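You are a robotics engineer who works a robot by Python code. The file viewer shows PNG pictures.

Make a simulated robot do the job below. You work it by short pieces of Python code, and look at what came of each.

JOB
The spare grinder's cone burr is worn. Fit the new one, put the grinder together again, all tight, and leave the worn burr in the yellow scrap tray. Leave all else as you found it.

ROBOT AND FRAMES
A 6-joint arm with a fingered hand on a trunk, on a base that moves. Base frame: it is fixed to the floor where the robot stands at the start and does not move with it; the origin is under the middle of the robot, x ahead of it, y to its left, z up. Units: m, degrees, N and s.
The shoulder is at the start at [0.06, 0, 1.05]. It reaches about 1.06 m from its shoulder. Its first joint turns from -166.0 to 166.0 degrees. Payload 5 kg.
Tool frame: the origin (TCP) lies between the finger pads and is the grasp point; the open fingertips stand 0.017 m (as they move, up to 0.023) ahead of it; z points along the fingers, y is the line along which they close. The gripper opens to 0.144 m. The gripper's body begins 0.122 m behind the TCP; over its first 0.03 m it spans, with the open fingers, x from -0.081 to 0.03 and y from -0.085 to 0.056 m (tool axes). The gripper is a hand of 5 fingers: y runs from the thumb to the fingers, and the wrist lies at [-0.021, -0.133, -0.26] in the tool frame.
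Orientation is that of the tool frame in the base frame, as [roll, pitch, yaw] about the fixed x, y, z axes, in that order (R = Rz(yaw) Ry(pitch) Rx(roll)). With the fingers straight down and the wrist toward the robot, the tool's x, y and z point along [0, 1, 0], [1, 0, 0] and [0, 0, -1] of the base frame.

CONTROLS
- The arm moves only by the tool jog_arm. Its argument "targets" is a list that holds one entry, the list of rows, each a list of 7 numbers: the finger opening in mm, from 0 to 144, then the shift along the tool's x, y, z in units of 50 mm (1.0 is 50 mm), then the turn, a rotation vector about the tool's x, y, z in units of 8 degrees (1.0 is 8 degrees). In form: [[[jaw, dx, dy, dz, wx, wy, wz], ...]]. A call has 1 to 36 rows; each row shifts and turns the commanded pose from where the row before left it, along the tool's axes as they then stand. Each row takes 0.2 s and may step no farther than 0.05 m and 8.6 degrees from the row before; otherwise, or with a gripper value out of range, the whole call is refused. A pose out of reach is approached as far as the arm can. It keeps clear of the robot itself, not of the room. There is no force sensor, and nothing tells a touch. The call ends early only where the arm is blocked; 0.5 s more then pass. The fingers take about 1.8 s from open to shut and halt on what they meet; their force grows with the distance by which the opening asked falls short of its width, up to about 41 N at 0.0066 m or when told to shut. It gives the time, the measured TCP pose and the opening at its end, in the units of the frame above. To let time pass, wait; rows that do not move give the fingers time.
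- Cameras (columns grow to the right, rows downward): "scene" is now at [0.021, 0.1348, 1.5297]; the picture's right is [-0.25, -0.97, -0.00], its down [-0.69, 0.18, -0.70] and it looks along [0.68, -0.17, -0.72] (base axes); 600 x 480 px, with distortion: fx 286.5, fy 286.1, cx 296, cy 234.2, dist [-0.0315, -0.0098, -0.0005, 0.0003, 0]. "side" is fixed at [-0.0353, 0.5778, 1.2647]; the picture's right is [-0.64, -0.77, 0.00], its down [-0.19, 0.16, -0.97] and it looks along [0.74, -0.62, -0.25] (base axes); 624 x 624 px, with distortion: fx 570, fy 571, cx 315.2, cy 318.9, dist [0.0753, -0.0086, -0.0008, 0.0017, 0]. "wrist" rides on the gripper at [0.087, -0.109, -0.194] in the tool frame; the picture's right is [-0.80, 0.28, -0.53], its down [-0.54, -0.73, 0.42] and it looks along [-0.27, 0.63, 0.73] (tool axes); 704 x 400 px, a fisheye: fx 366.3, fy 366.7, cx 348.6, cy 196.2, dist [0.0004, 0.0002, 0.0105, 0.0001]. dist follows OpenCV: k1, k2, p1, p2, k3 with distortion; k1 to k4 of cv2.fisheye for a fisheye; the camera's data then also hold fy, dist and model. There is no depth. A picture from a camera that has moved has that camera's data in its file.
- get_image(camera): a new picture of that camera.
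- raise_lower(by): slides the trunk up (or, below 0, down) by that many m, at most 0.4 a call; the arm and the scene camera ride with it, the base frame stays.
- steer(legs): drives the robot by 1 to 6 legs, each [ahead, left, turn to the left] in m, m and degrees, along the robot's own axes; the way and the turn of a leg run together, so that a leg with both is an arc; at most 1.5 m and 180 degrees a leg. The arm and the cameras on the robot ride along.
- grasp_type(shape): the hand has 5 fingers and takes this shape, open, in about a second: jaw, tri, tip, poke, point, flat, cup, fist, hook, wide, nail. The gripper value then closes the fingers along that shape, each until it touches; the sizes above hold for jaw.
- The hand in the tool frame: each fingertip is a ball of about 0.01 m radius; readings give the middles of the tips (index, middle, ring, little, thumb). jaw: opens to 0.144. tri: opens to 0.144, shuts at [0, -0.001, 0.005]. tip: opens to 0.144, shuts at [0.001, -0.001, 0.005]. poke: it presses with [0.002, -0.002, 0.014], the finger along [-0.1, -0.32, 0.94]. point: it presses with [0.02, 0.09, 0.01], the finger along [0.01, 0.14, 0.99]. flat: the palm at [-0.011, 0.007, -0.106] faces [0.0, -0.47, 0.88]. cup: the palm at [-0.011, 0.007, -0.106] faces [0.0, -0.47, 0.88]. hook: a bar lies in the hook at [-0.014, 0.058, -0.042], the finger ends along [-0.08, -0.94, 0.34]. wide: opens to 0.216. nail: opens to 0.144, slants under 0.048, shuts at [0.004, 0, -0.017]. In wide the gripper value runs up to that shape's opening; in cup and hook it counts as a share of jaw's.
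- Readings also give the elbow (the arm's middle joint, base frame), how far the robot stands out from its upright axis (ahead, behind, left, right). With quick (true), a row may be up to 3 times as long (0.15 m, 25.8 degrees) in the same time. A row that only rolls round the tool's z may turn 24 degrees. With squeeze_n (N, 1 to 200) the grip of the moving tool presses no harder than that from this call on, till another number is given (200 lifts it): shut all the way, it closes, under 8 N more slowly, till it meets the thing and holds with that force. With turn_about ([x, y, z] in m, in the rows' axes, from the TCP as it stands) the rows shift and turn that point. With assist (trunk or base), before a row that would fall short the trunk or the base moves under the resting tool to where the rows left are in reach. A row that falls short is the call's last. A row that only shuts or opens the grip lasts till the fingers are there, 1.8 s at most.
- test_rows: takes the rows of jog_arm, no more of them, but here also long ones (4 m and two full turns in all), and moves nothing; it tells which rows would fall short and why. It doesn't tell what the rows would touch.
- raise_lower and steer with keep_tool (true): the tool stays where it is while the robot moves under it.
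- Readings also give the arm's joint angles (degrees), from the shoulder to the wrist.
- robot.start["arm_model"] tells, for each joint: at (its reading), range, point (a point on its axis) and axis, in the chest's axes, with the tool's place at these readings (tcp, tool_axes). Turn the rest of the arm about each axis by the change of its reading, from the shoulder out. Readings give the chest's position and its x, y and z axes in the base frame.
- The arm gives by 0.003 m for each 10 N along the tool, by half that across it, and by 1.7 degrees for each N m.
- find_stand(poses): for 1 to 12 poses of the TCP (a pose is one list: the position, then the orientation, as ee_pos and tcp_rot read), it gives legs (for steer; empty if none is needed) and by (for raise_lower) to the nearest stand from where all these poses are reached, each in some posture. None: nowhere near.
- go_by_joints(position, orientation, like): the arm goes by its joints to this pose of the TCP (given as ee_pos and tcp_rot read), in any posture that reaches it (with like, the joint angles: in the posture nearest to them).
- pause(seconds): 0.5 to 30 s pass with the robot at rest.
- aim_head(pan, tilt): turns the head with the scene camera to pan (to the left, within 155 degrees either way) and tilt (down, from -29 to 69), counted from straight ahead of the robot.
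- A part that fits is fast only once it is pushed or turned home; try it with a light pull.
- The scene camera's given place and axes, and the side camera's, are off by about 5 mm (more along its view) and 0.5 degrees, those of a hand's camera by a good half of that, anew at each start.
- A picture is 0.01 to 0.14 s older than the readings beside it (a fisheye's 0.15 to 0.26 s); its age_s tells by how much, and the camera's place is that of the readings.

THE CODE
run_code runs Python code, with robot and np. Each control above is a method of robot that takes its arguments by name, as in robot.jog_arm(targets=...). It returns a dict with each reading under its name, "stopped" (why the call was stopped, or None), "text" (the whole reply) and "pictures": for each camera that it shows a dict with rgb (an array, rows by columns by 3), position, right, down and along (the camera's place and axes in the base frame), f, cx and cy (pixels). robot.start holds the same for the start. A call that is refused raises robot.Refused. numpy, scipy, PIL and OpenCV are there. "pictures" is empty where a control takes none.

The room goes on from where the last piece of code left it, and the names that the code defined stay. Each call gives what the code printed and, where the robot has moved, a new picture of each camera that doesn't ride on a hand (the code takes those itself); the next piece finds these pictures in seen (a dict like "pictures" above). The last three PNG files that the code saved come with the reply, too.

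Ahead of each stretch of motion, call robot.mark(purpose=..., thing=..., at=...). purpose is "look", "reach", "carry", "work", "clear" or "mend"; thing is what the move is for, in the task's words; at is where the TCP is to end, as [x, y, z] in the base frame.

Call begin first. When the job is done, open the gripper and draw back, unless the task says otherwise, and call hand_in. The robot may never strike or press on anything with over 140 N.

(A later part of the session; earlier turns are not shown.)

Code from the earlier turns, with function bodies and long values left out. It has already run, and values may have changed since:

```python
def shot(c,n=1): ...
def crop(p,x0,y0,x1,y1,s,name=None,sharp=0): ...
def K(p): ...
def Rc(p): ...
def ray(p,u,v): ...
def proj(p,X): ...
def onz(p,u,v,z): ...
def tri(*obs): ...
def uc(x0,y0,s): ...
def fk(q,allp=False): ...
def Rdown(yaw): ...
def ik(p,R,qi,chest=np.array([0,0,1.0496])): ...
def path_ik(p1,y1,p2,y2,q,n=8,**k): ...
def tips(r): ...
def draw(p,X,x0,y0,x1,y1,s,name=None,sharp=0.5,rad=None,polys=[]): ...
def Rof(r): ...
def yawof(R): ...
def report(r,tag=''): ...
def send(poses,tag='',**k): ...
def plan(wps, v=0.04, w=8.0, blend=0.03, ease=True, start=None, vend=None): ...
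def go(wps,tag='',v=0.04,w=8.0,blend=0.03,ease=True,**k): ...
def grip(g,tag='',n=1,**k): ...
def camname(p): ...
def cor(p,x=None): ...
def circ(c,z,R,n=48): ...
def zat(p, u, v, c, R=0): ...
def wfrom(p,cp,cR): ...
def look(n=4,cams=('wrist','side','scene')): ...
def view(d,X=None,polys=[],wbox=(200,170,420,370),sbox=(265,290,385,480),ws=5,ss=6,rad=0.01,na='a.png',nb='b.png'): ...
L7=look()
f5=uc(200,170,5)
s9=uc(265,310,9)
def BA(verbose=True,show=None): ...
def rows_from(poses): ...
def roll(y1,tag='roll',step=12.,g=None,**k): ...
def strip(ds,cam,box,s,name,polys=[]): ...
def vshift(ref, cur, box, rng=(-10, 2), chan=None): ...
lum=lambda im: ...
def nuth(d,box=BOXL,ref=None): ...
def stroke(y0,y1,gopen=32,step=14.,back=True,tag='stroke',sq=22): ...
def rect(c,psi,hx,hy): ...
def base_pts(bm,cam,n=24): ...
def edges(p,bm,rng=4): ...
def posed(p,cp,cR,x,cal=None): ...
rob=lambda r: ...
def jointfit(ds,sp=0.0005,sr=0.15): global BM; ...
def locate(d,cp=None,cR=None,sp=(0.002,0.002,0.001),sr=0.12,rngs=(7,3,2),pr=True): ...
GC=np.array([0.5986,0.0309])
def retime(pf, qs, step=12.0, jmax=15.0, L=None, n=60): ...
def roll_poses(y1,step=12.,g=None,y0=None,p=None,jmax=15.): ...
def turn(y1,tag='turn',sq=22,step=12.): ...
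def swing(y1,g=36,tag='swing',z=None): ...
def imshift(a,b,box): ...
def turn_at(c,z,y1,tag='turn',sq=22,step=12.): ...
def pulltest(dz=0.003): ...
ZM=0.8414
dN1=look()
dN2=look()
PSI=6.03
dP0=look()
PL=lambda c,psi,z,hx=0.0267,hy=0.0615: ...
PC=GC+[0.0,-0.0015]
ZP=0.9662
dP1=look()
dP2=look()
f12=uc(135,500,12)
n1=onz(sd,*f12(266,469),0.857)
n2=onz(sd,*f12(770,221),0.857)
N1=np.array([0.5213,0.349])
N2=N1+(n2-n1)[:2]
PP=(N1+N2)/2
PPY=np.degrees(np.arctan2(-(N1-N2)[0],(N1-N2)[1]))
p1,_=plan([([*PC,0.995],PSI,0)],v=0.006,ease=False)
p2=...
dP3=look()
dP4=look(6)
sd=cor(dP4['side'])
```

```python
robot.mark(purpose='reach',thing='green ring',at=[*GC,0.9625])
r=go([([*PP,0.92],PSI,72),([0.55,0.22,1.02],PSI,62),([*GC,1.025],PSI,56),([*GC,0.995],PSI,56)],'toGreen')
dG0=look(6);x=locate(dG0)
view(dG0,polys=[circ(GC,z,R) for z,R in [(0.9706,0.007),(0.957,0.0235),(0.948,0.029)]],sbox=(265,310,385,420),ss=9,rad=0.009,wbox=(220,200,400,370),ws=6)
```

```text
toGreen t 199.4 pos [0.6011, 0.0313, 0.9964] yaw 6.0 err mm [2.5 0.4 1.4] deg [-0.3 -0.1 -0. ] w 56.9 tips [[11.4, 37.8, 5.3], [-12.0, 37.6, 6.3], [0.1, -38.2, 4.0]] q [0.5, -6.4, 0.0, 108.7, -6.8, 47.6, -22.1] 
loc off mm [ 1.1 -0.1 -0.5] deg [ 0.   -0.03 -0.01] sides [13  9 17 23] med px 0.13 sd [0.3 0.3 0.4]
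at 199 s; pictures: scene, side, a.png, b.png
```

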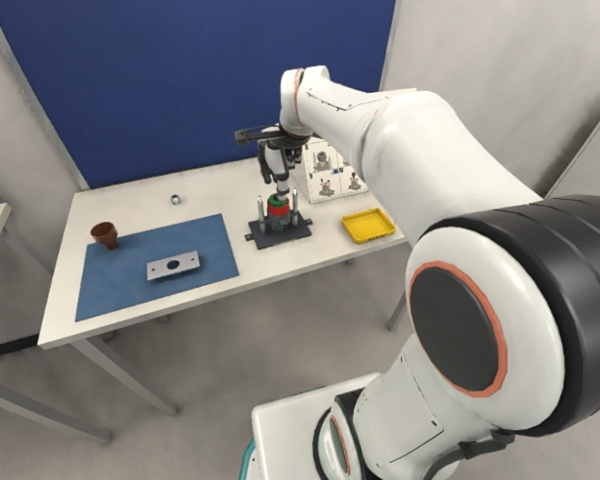

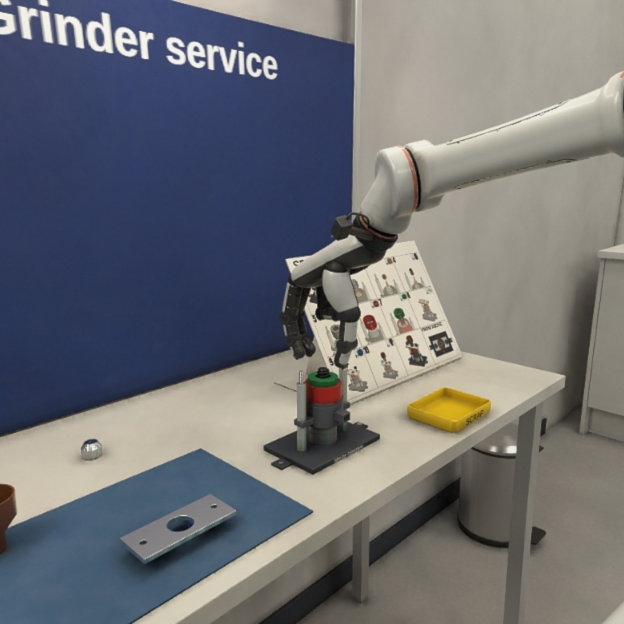

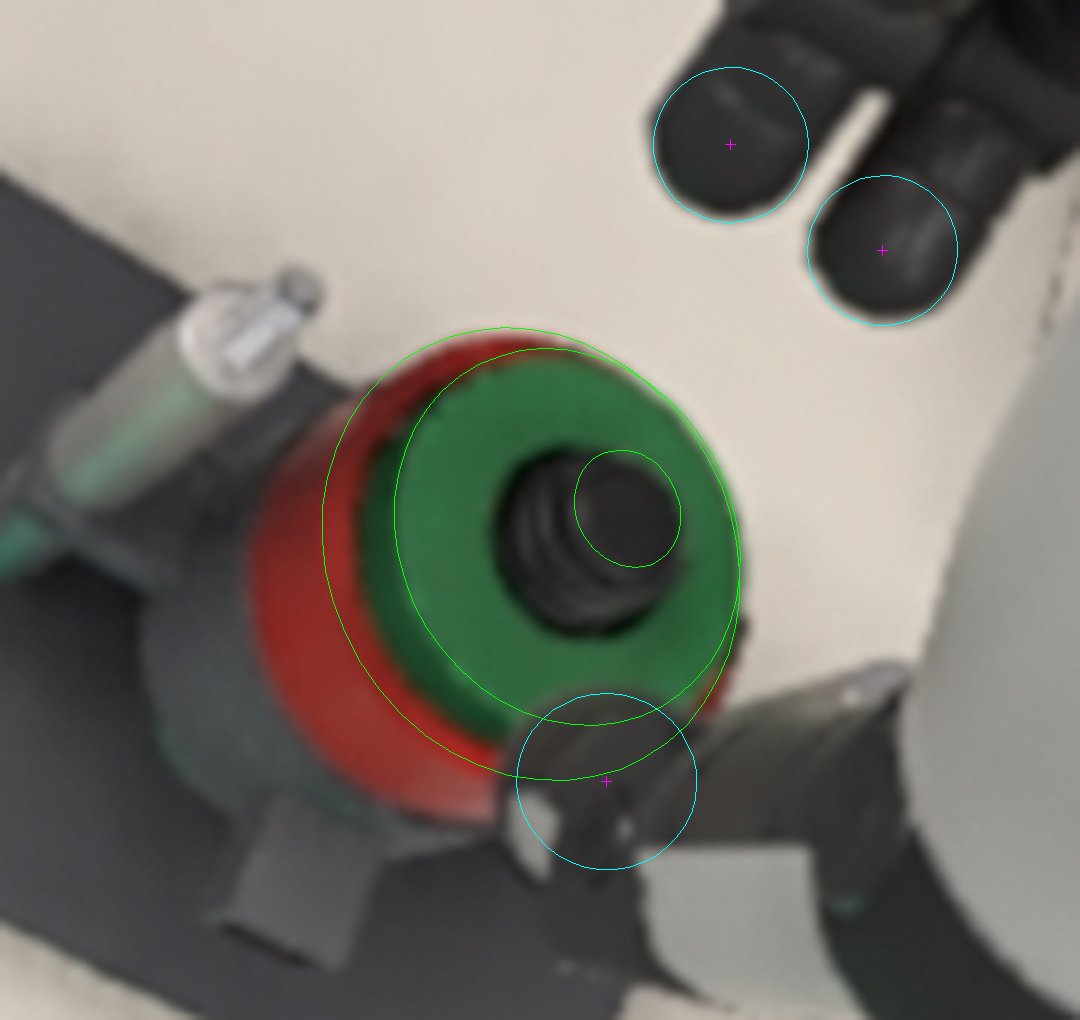

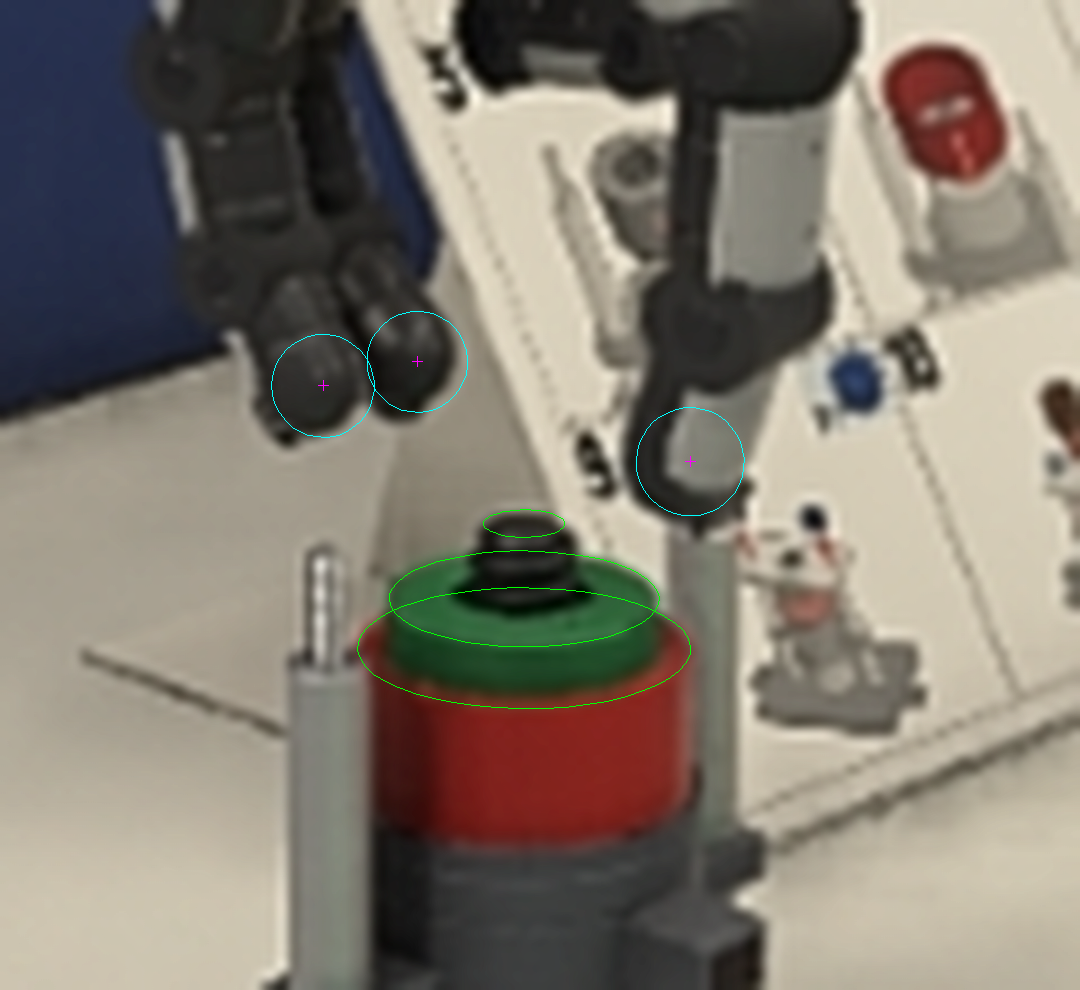

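```python
GCc=GC+[-0.0006,0.0]
ZG=0.9625
r=go([([*GCc,0.972],PSI,54),([*GCc,ZG],PSI,54)],'down',v=0.01)
r=grip(0,'close',squeeze_n=15)
dG1=look();locate(dG1)
robot.mark(purpose='carry',thing='green ring',at=[0.65,0.39,0.865])
r=go([([*GCc,ZG+0.007],PSI,0)],'lift',v=0.003)
dG2=look()
view(dG2,polys=[circ(GC,z,R) for z,R in [(0.957+0.007,0.0235),(0.948,0.029)]],sbox=(285,335,365,420),ss=12,rad=0.009,wbox=(220,180,420,370),ws=5)
strip([dG0,dG1,dG2],'side',(295,355,355,415),8,'c.png')
```

```text
down t 201.1 pos [0.6011, 0.0318, 0.9635] yaw 6.0 err mm [3.1 0.9 1. ] deg [-0.3 -0.1 -0. ] w 55.4 tips [[12.5, 36.2, 4.8], [-12.0, 36.9, 5.5], [0.1, -38.2, 4.0]] q [0.5, -5.8, 0.0, 112.6, -4.8, 42.4, -21.3] 
close t 202.2 pos [0.6016, 0.0305, 0.9656] yaw 6.0 err mm [ 3.6 -0.4  3.1] deg [-0.3 -0.1 -0. ] w 41.2 tips [[12.4, 29.0, 5.7], [-12.1, 31.0, 5.3], [-0.5, -32.6, 4.5]] q [0.5, -5.8, 0.0, 112.5, -4.8, 42.4, -21.3] 
loc off mm [0.9 0.4 0.1] deg [ 0.02 -0.02  0.  ] sides [ 9  8 17 22] med px 0.13 sd [0.3 0.3 0.3]
lift t 203.3 pos [0.5995, 0.0314, 0.9712] yaw 6.0 err mm [1.5 0.5 1.7] deg [-0.5 -0.2 -0. ] w 37.1 tips [[12.6, 28.0, 6.7], [-12.2, 28.8, 5.3], [0.5, -30.4, 3.6]] q [0.5, -6.0, 0.0, 111.8, -5.2, 43.5, -21.5]
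at 203 s; pictures: scene, side, a.png, b.png, c.png
```

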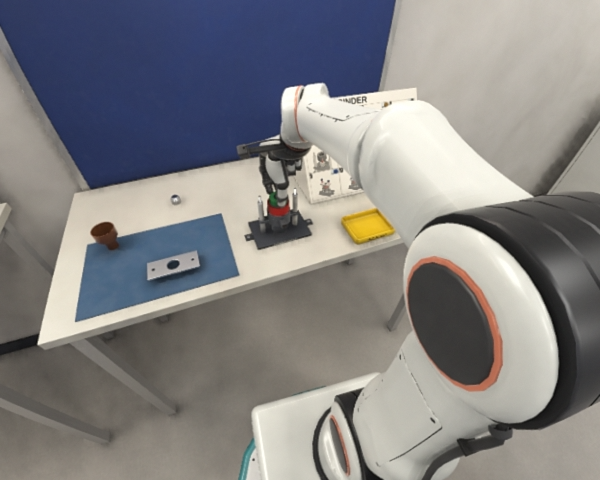

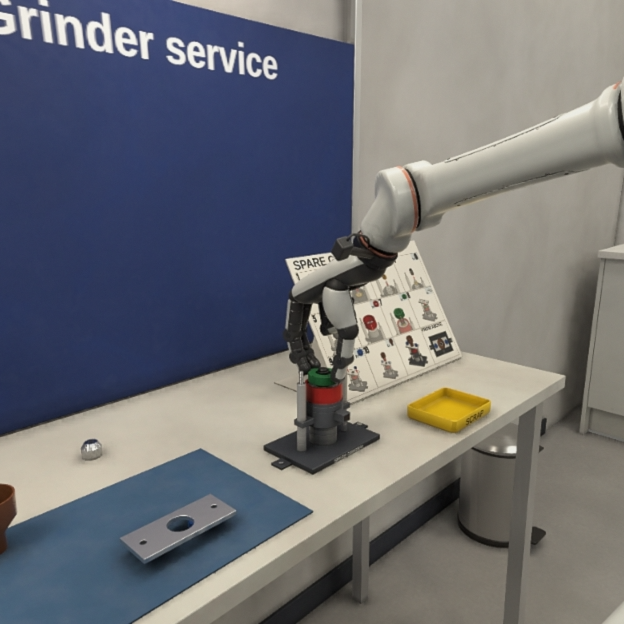

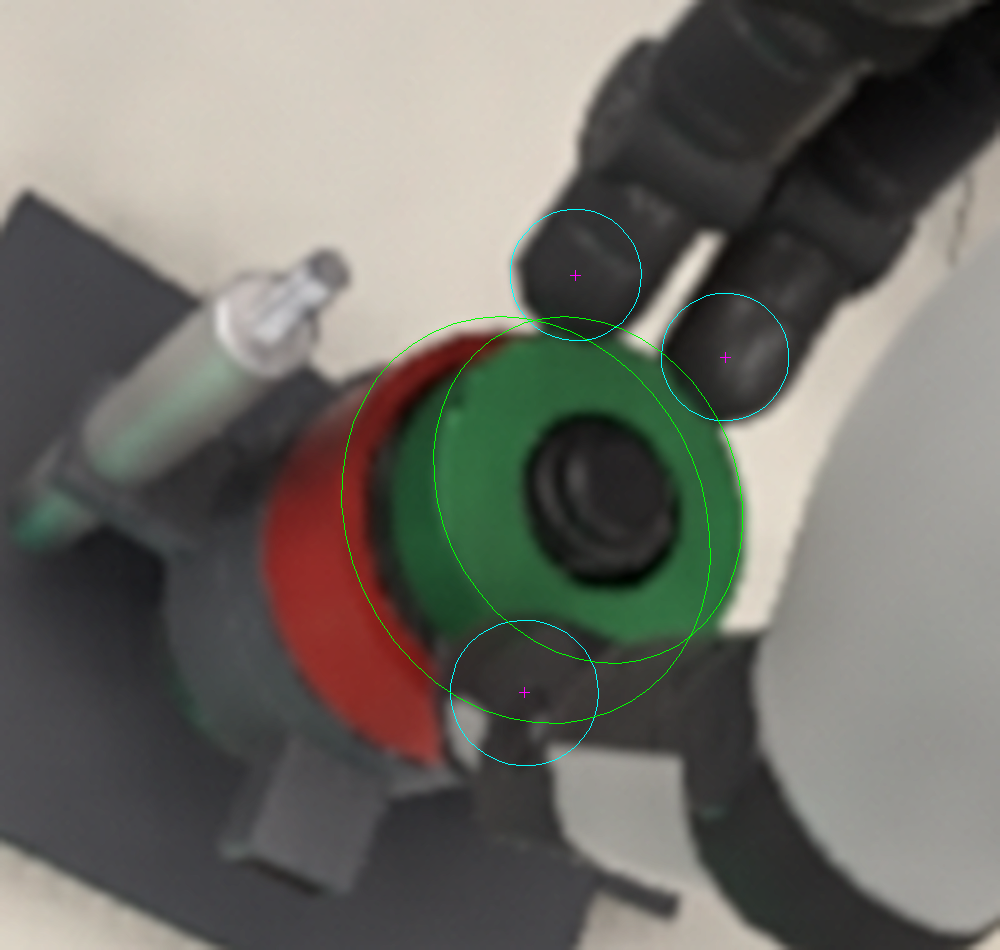

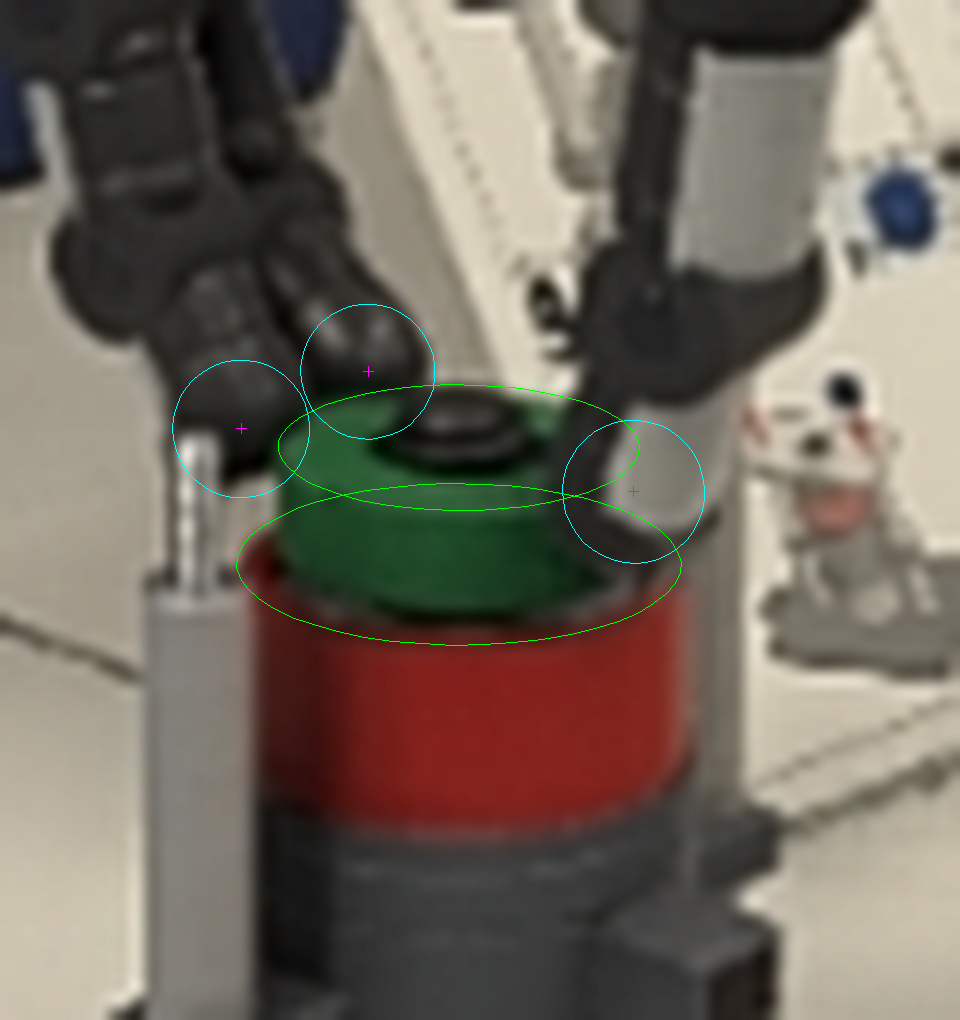

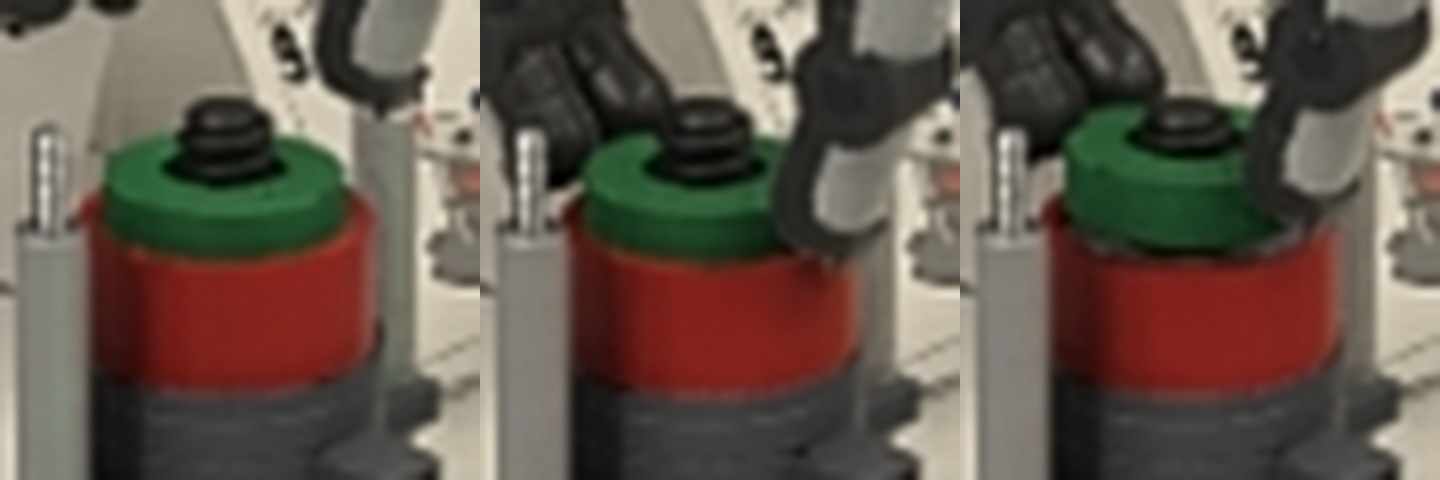

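```python
r=go([([*GCc,ZG+0.036],PSI,0)],'lift',v=0.006)
dG3=look()
print('in hand shift px',imshift(dG2['wrist'],dG3['wrist'],(345,245,372,310)))
view(dG3,polys=[circ(GC,z,R) for z,R in [(0.957+0.0345,0.0235),(0.948,0.029)]],sbox=(285,325,365,410),ss=12,rad=0.009,wbox=(220,180,420,370),ws=5)
```

```text
lift t 205.0 pos [0.6002, 0.0302, 1.0012] yaw 6.0 err mm [ 2.2 -0.7  2.7] deg [-0.5 -0.3 -0. ] w 37.1 tips [[12.5, 27.9, 4.5], [-12.2, 28.8, 5.3], [0.5, -30.4, 3.6]] q [0.5, -6.8, 0.0, 108.4, -7.1, 48.2, -22.2] 
in hand shift px [0.11 0.05]
at 205 s; pictures: scene, side, a.png, b.png
```

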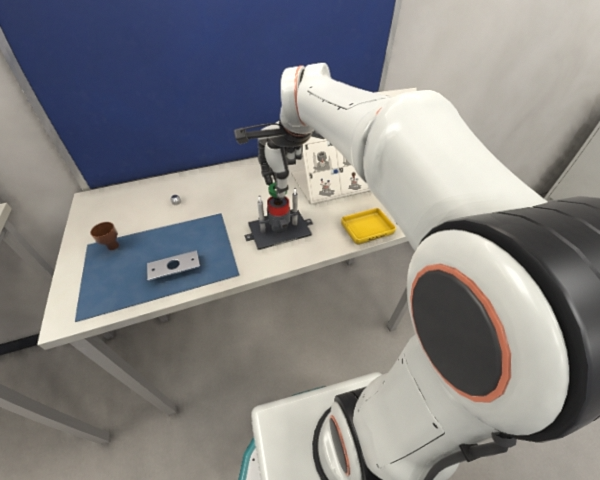

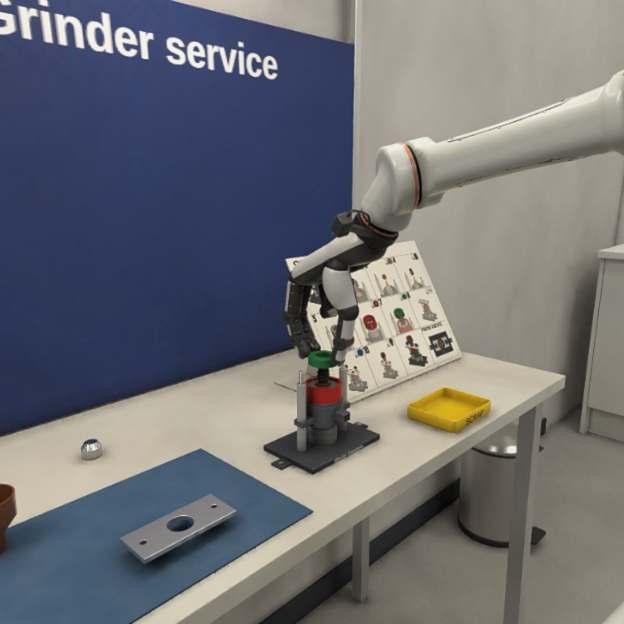

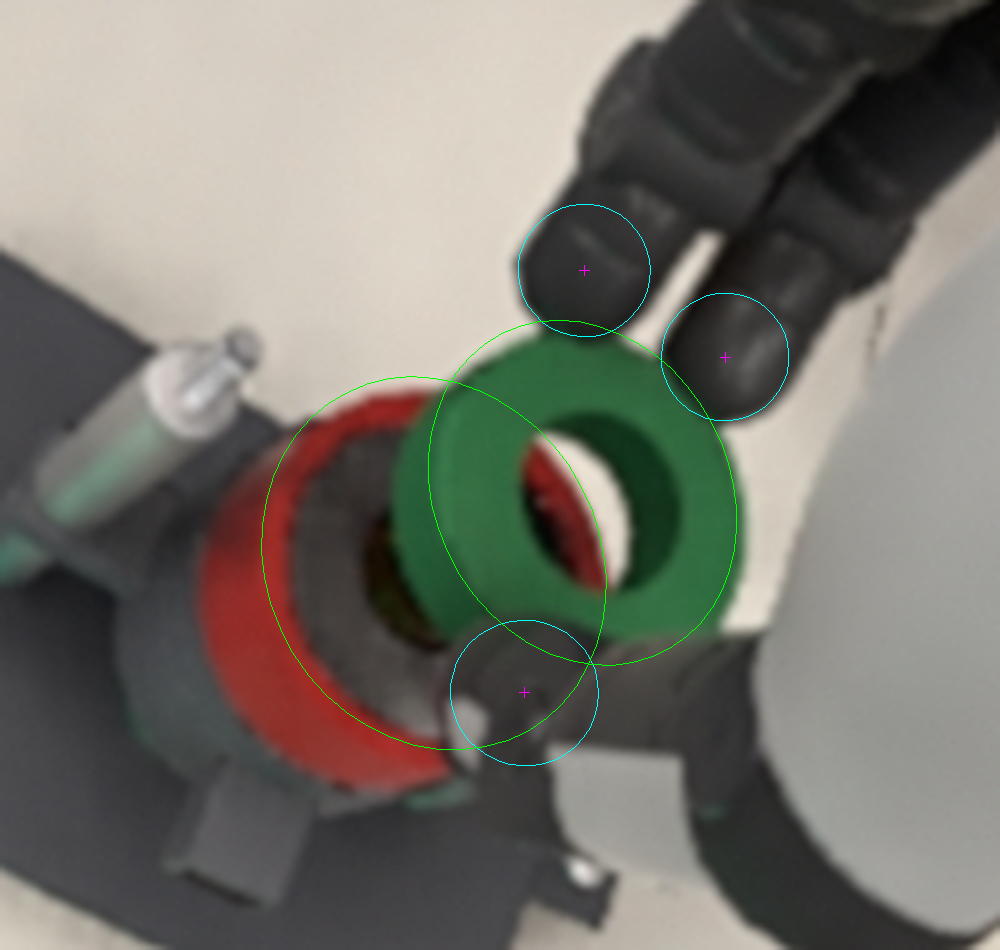

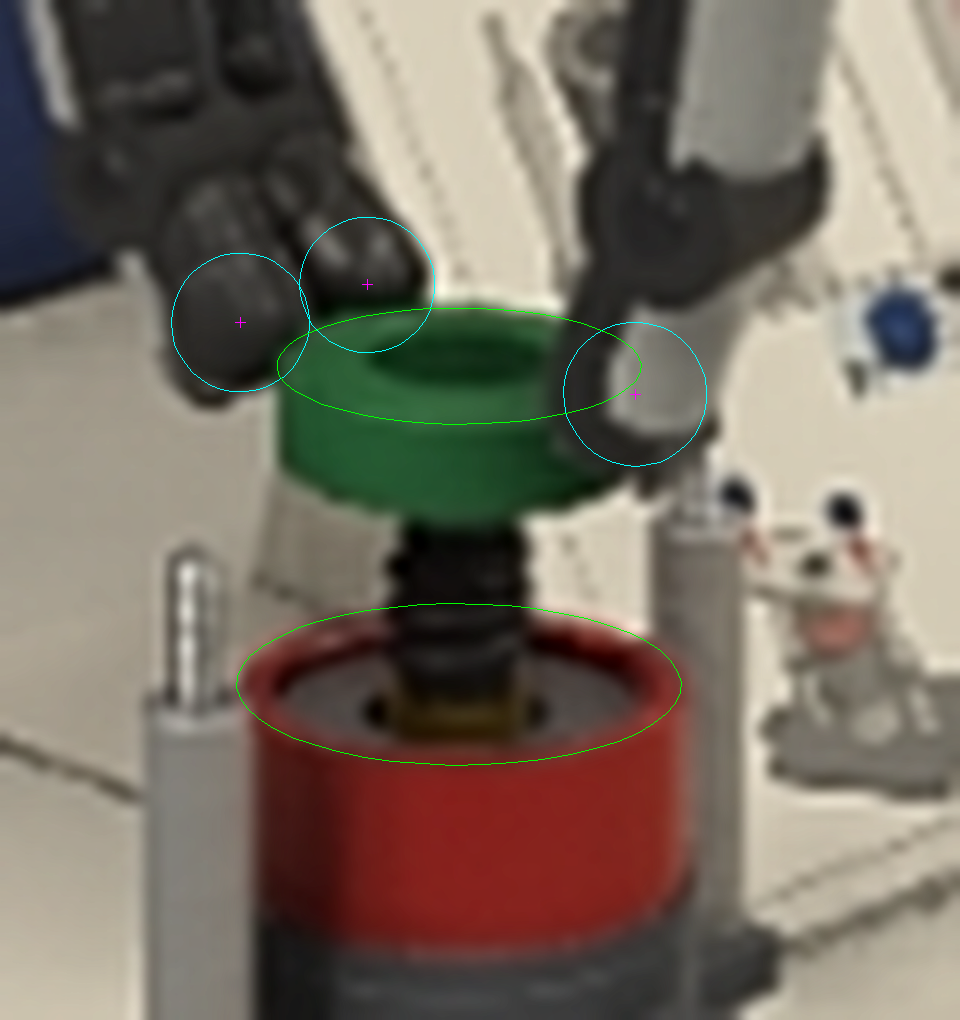

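```python
PG=np.array([0.645,0.395])
r=go([([*GCc,1.03],PSI,0),([0.635,0.3,1.02],PSI,0),([*PG,0.94],PSI,0),([*PG,0.872],PSI,0)],'carry',v=0.032)
r=go([([*PG,0.8622],PSI,0)],'set',v=0.004)
dG4=look(3)
robot.mark(purpose='clear',thing='green ring',at=[*PG,0.9])
r=grip(60,'open')
dG5=look(3)
strip([dG4,dG5],'wrist',(260,200,400,350),5,'c.png',polys=[circ(PG,ZM+0.0135,0.0235)])
robot.mark(purpose='reach',thing='red ring',at=[*GC,0.943])
r=go([([*PG,0.92],PSI,60),([0.62,0.22,1.02],PSI,70),([*GCc,1.025],PSI,74),([*GCc,0.995],PSI,74)],'toRed')
dD0=look(6);x=locate(dD0)
view(dD0,polys=[circ(GC,z,R) for z,R in [(0.9706,0.007),(0.9437,0.012),(0.948,0.029)]],sbox=(275,310,375,420),ss=10,rad=0.009,wbox=(220,200,400,370),ws=6)
```

```text
carry t 209.5 pos [0.6458, 0.3958, 0.8753] yaw 6.1 err mm [0.8 0.8 3.3] deg [-0.2 -0.   0.1] w 36.8 tips [[11.5, 27.1, 4.8], [-12.2, 28.8, 5.3], [0.5, -30.4, 3.6]] q [-38.4, 24.8, 0.0, 87.3, -42.6, 46.0, 39.3] 
set t 210.4 pos [0.6469, 0.3955, 0.8647] yaw 6.1 err mm [1.9 0.5 2.5] deg [-0.3 -0.   0.1] w 36.8 tips [[12.1, 28.0, 5.0], [-12.2, 28.8, 5.3], [0.5, -30.4, 3.6]] q [-38.4, 25.2, 0.0, 88.1, -43.0, 44.7, 40.5] 
open t 212.0 pos [0.6466, 0.3952, 0.8644] yaw 6.1 err mm [1.6 0.2 2.2] deg [-0.3 -0.   0.1] w 59.6 tips [[11.6, 39.7, 5.2], [-11.6, 40.2, 6.1], [0.1, -41.9, 4.3]] q [-38.4, 25.2, 0.0, 88.2, -43.0, 44.7, 40.6] 
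toRed t 216.0 pos [0.6, 0.0309, 0.9956] yaw 6.1 err mm [2.  0.  0.6] deg [-0.2 -0.   0.1] w 72.4 tips [[11.4, 46.6, 6.1], [-12.6, 47.2, 6.0], [-0.2, -47.5, 3.4]] q [0.6, -6.6, 0.0, 108.7, -6.7, 47.8, -22.3] 
loc off mm [-0.3  0.2 -0.5] deg [ 0.   -0.02  0.01] sides [10  8 16 24] med px 0.17 sd [0.3 0.3 0.4]
at 216 s; pictures: scene, side, c.png, a.png, b.png
```

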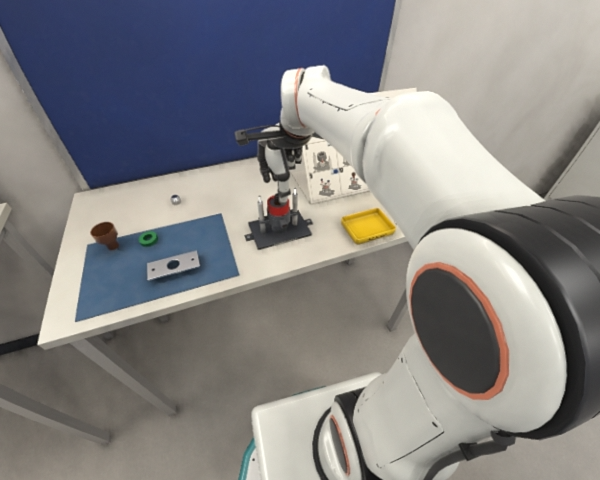

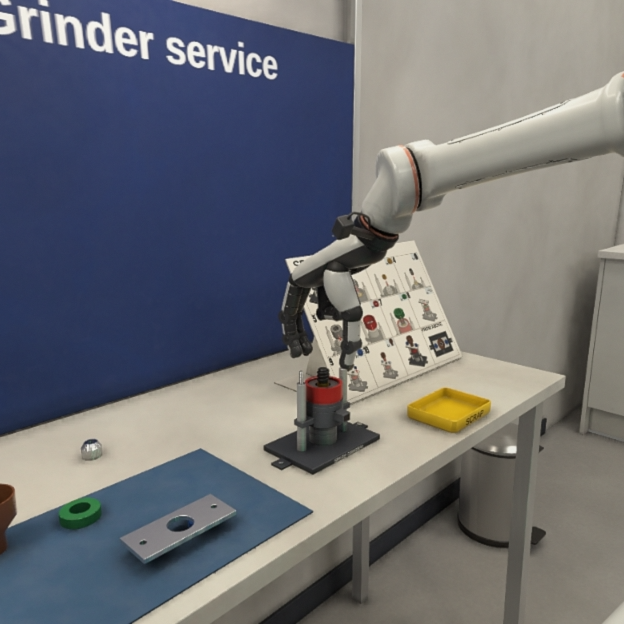

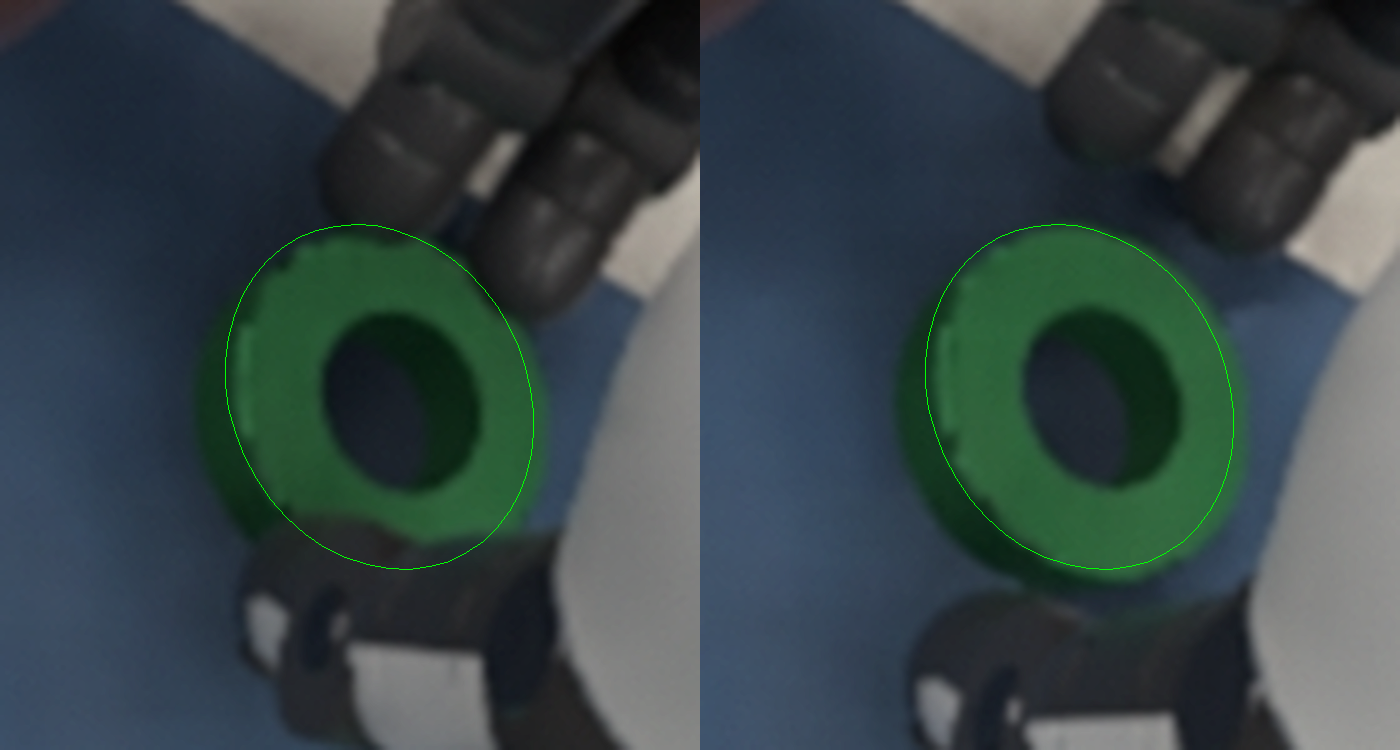

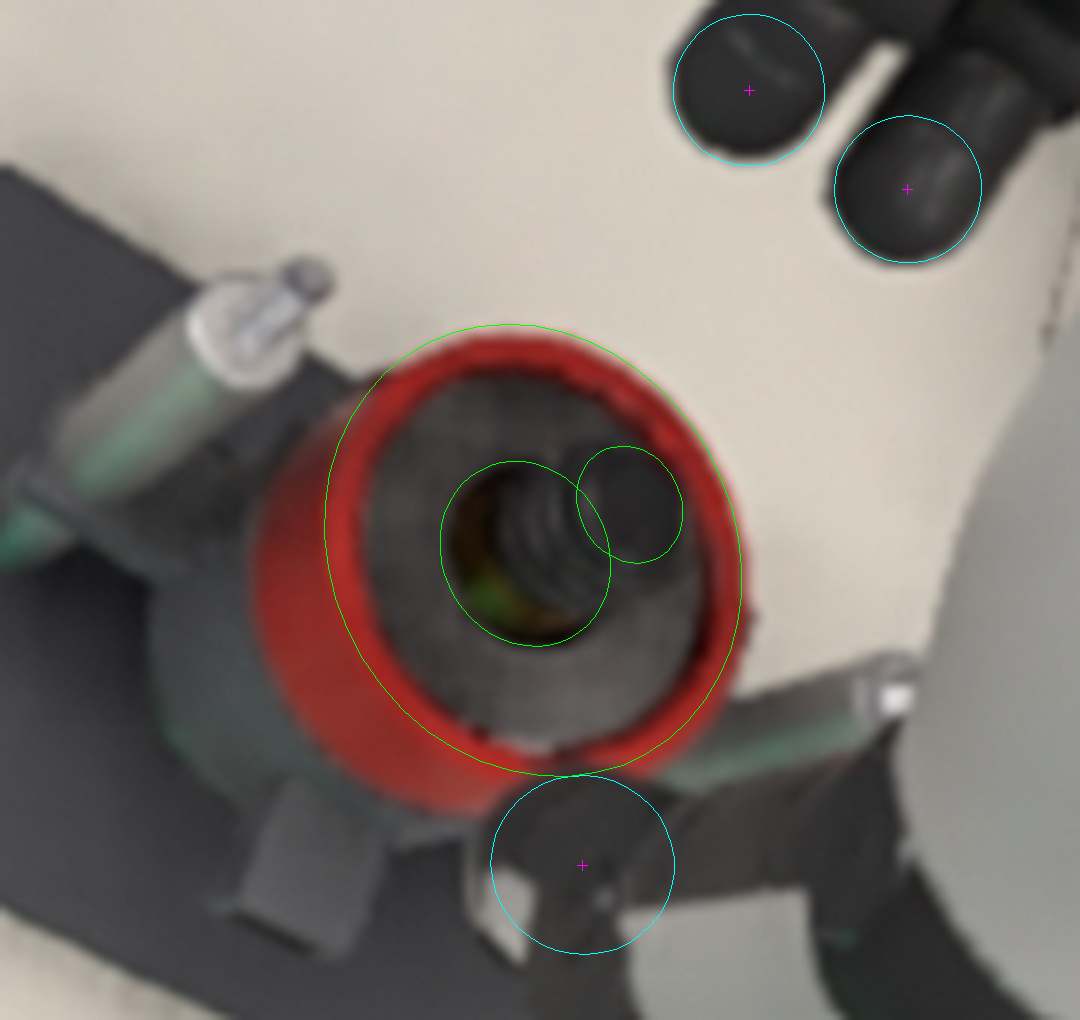

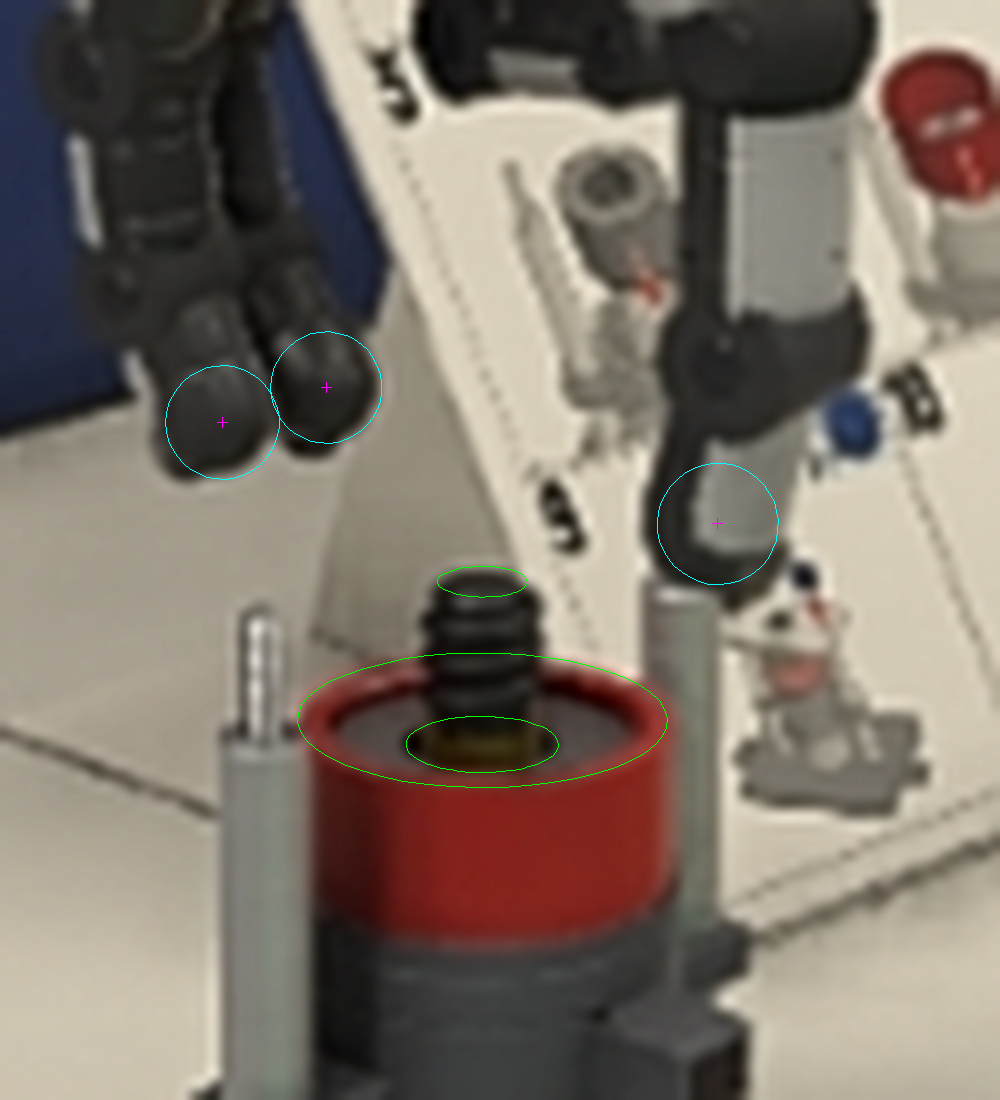

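```python
def intool(d,cam,u,v,tx):
    o,dd=ray(cor(d[cam]),u,v);R,p=d['cmd']['R'],d['cmd']['p'];o=R.T@(o-p);dd=R.T@dd;return o+dd*(tx-o[0])/dd[0]
f10=uc(275,310,10)
print('ring finger',intool(dD0,'side',*f10(460,102),-0.03),intool(dD0,'side',*f10(630,106),-0.03))
print('from L7',intool(L7,'side',*s9(540,168),-0.036),intool(L7,'side',*s9(680,138),-0.056),intool(L7,'side',*s9(440,168),-0.036))
draw(cor(L7['side']),None,265,270,385,380,9,'a.png')
draw(cor(dD0['side']),None,265,270,385,380,9,'b.png')
```

```text
ring finger [-0.03    0.0338 -0.0408] [-0.03   -0.0028 -0.0469]
from L7 [-0.036   0.0193 -0.0414] [-0.056   0.0329 -0.0492] [-0.036  0.001 -0.044]
at 216 s; pictures: a.png, b.png
```

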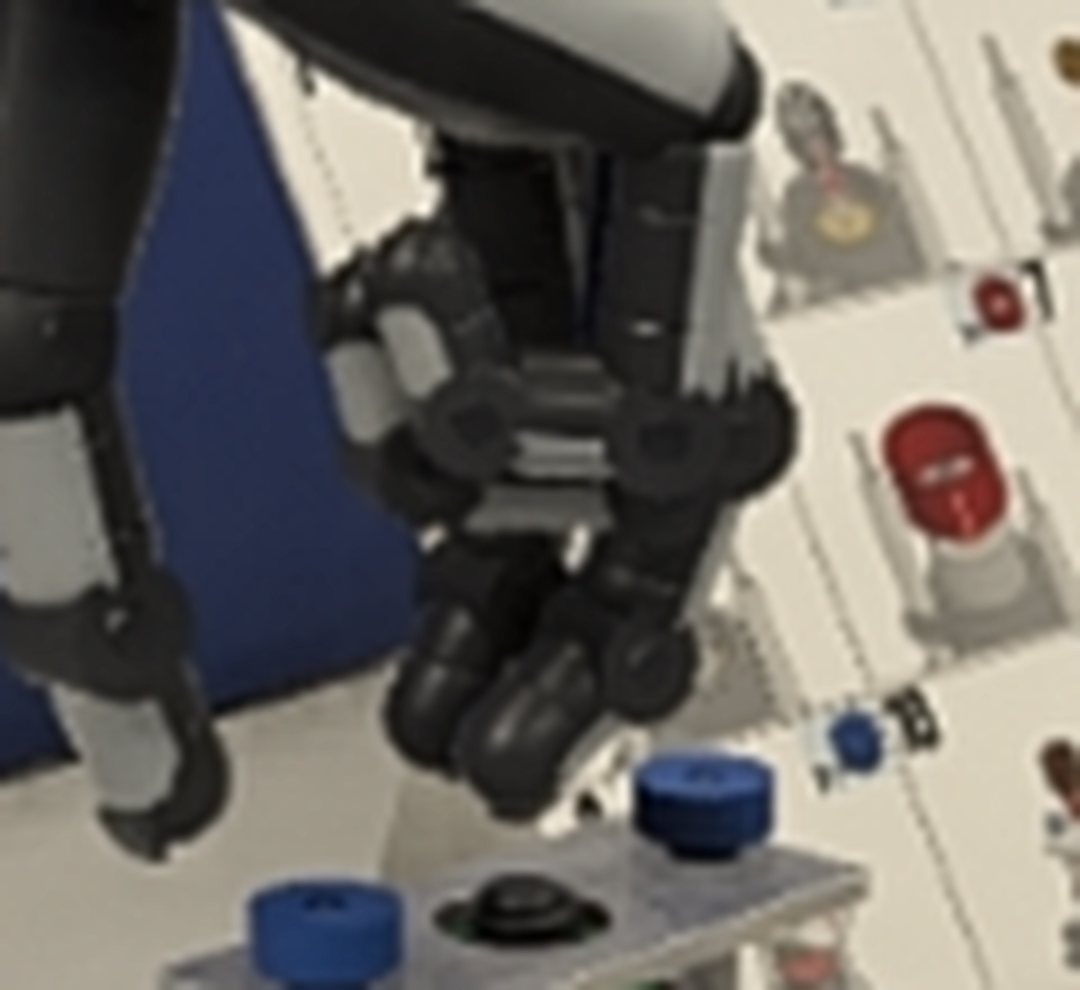

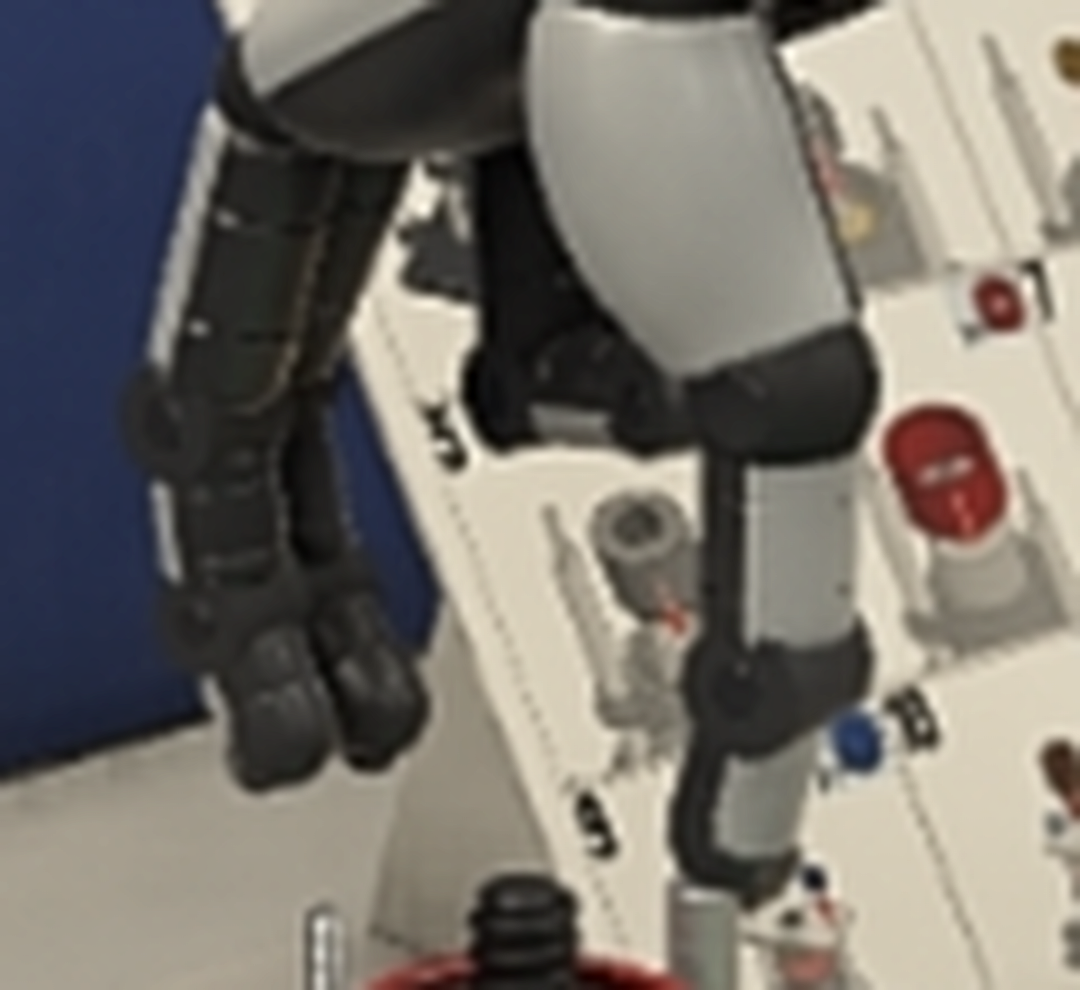

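```python
GCc=GC+[0.0,-0.0002]
ZD=0.944
r=go([([*GCc,0.96],PSI,76),([*GCc,ZD],PSI,76)],'down',v=0.012)
r=grip(0,'close',squeeze_n=15)
dD1=look();locate(dD1)
robot.mark(purpose='work',thing='red ring',at=[*GCc,ZD+0.005])
r=go([([*GCc,ZD+0.005],PSI,0)],'lift',v=0.002)
dD2=look()
view(dD2,polys=[circ(GC,z,R) for z,R in [(0.948,0.029)]],sbox=None,ss=12,rad=0.009,wbox=(220,180,420,370),ws=5)
strip([dD0,dD1,dD2],'side',(295,355,355,420),8,'c.png',polys=[circ(GC,0.948,0.029),circ(GC,0.922,0.029)])
```

```text
down t 217.6 pos [0.6004, 0.0302, 0.9462] yaw 6.1 err mm [ 1.8 -0.5  2.2] deg [-0.2 -0.   0.1] w 74.2 tips [[11.4, 46.6, 6.1], [-12.6, 47.2, 6.0], [0.3, -49.2, 4.0]] q [0.7, -5.0, 0.0, 114.3, -3.2, 39.5, -21.4] 
close t 218.9 pos [0.6006, 0.0301, 0.9465] yaw 6.1 err mm [ 2.  -0.6  2.5] deg [-0.2 -0.   0.1] w 50.7 tips [[13.3, 32.6, 5.9], [-12.1, 34.2, 5.5], [0.3, -40.4, 3.7]] q [0.7, -5.0, 0.0, 114.3, -3.2, 39.5, -21.4] 
loc off mm [ 0.5  0.2 -0.2] deg [ 0.03 -0.02  0.02] sides [ 5  8 16 23] med px 0.17 sd [0.2 0.2 0.3]
lift t 220.3 pos [0.5992, 0.0313, 0.9535] yaw 6.1 err mm [0.6 0.6 4.5] deg [-0.2 -0.   0.1] w 49.3 tips [[11.8, 33.0, 5.3], [-12.1, 34.2, 5.5], [-0.2, -37.8, 3.5]] q [0.6, -5.2, 0.0, 113.8, -3.6, 40.3, -21.5]
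at 220 s; pictures: scene, side, a.png, c.png
```

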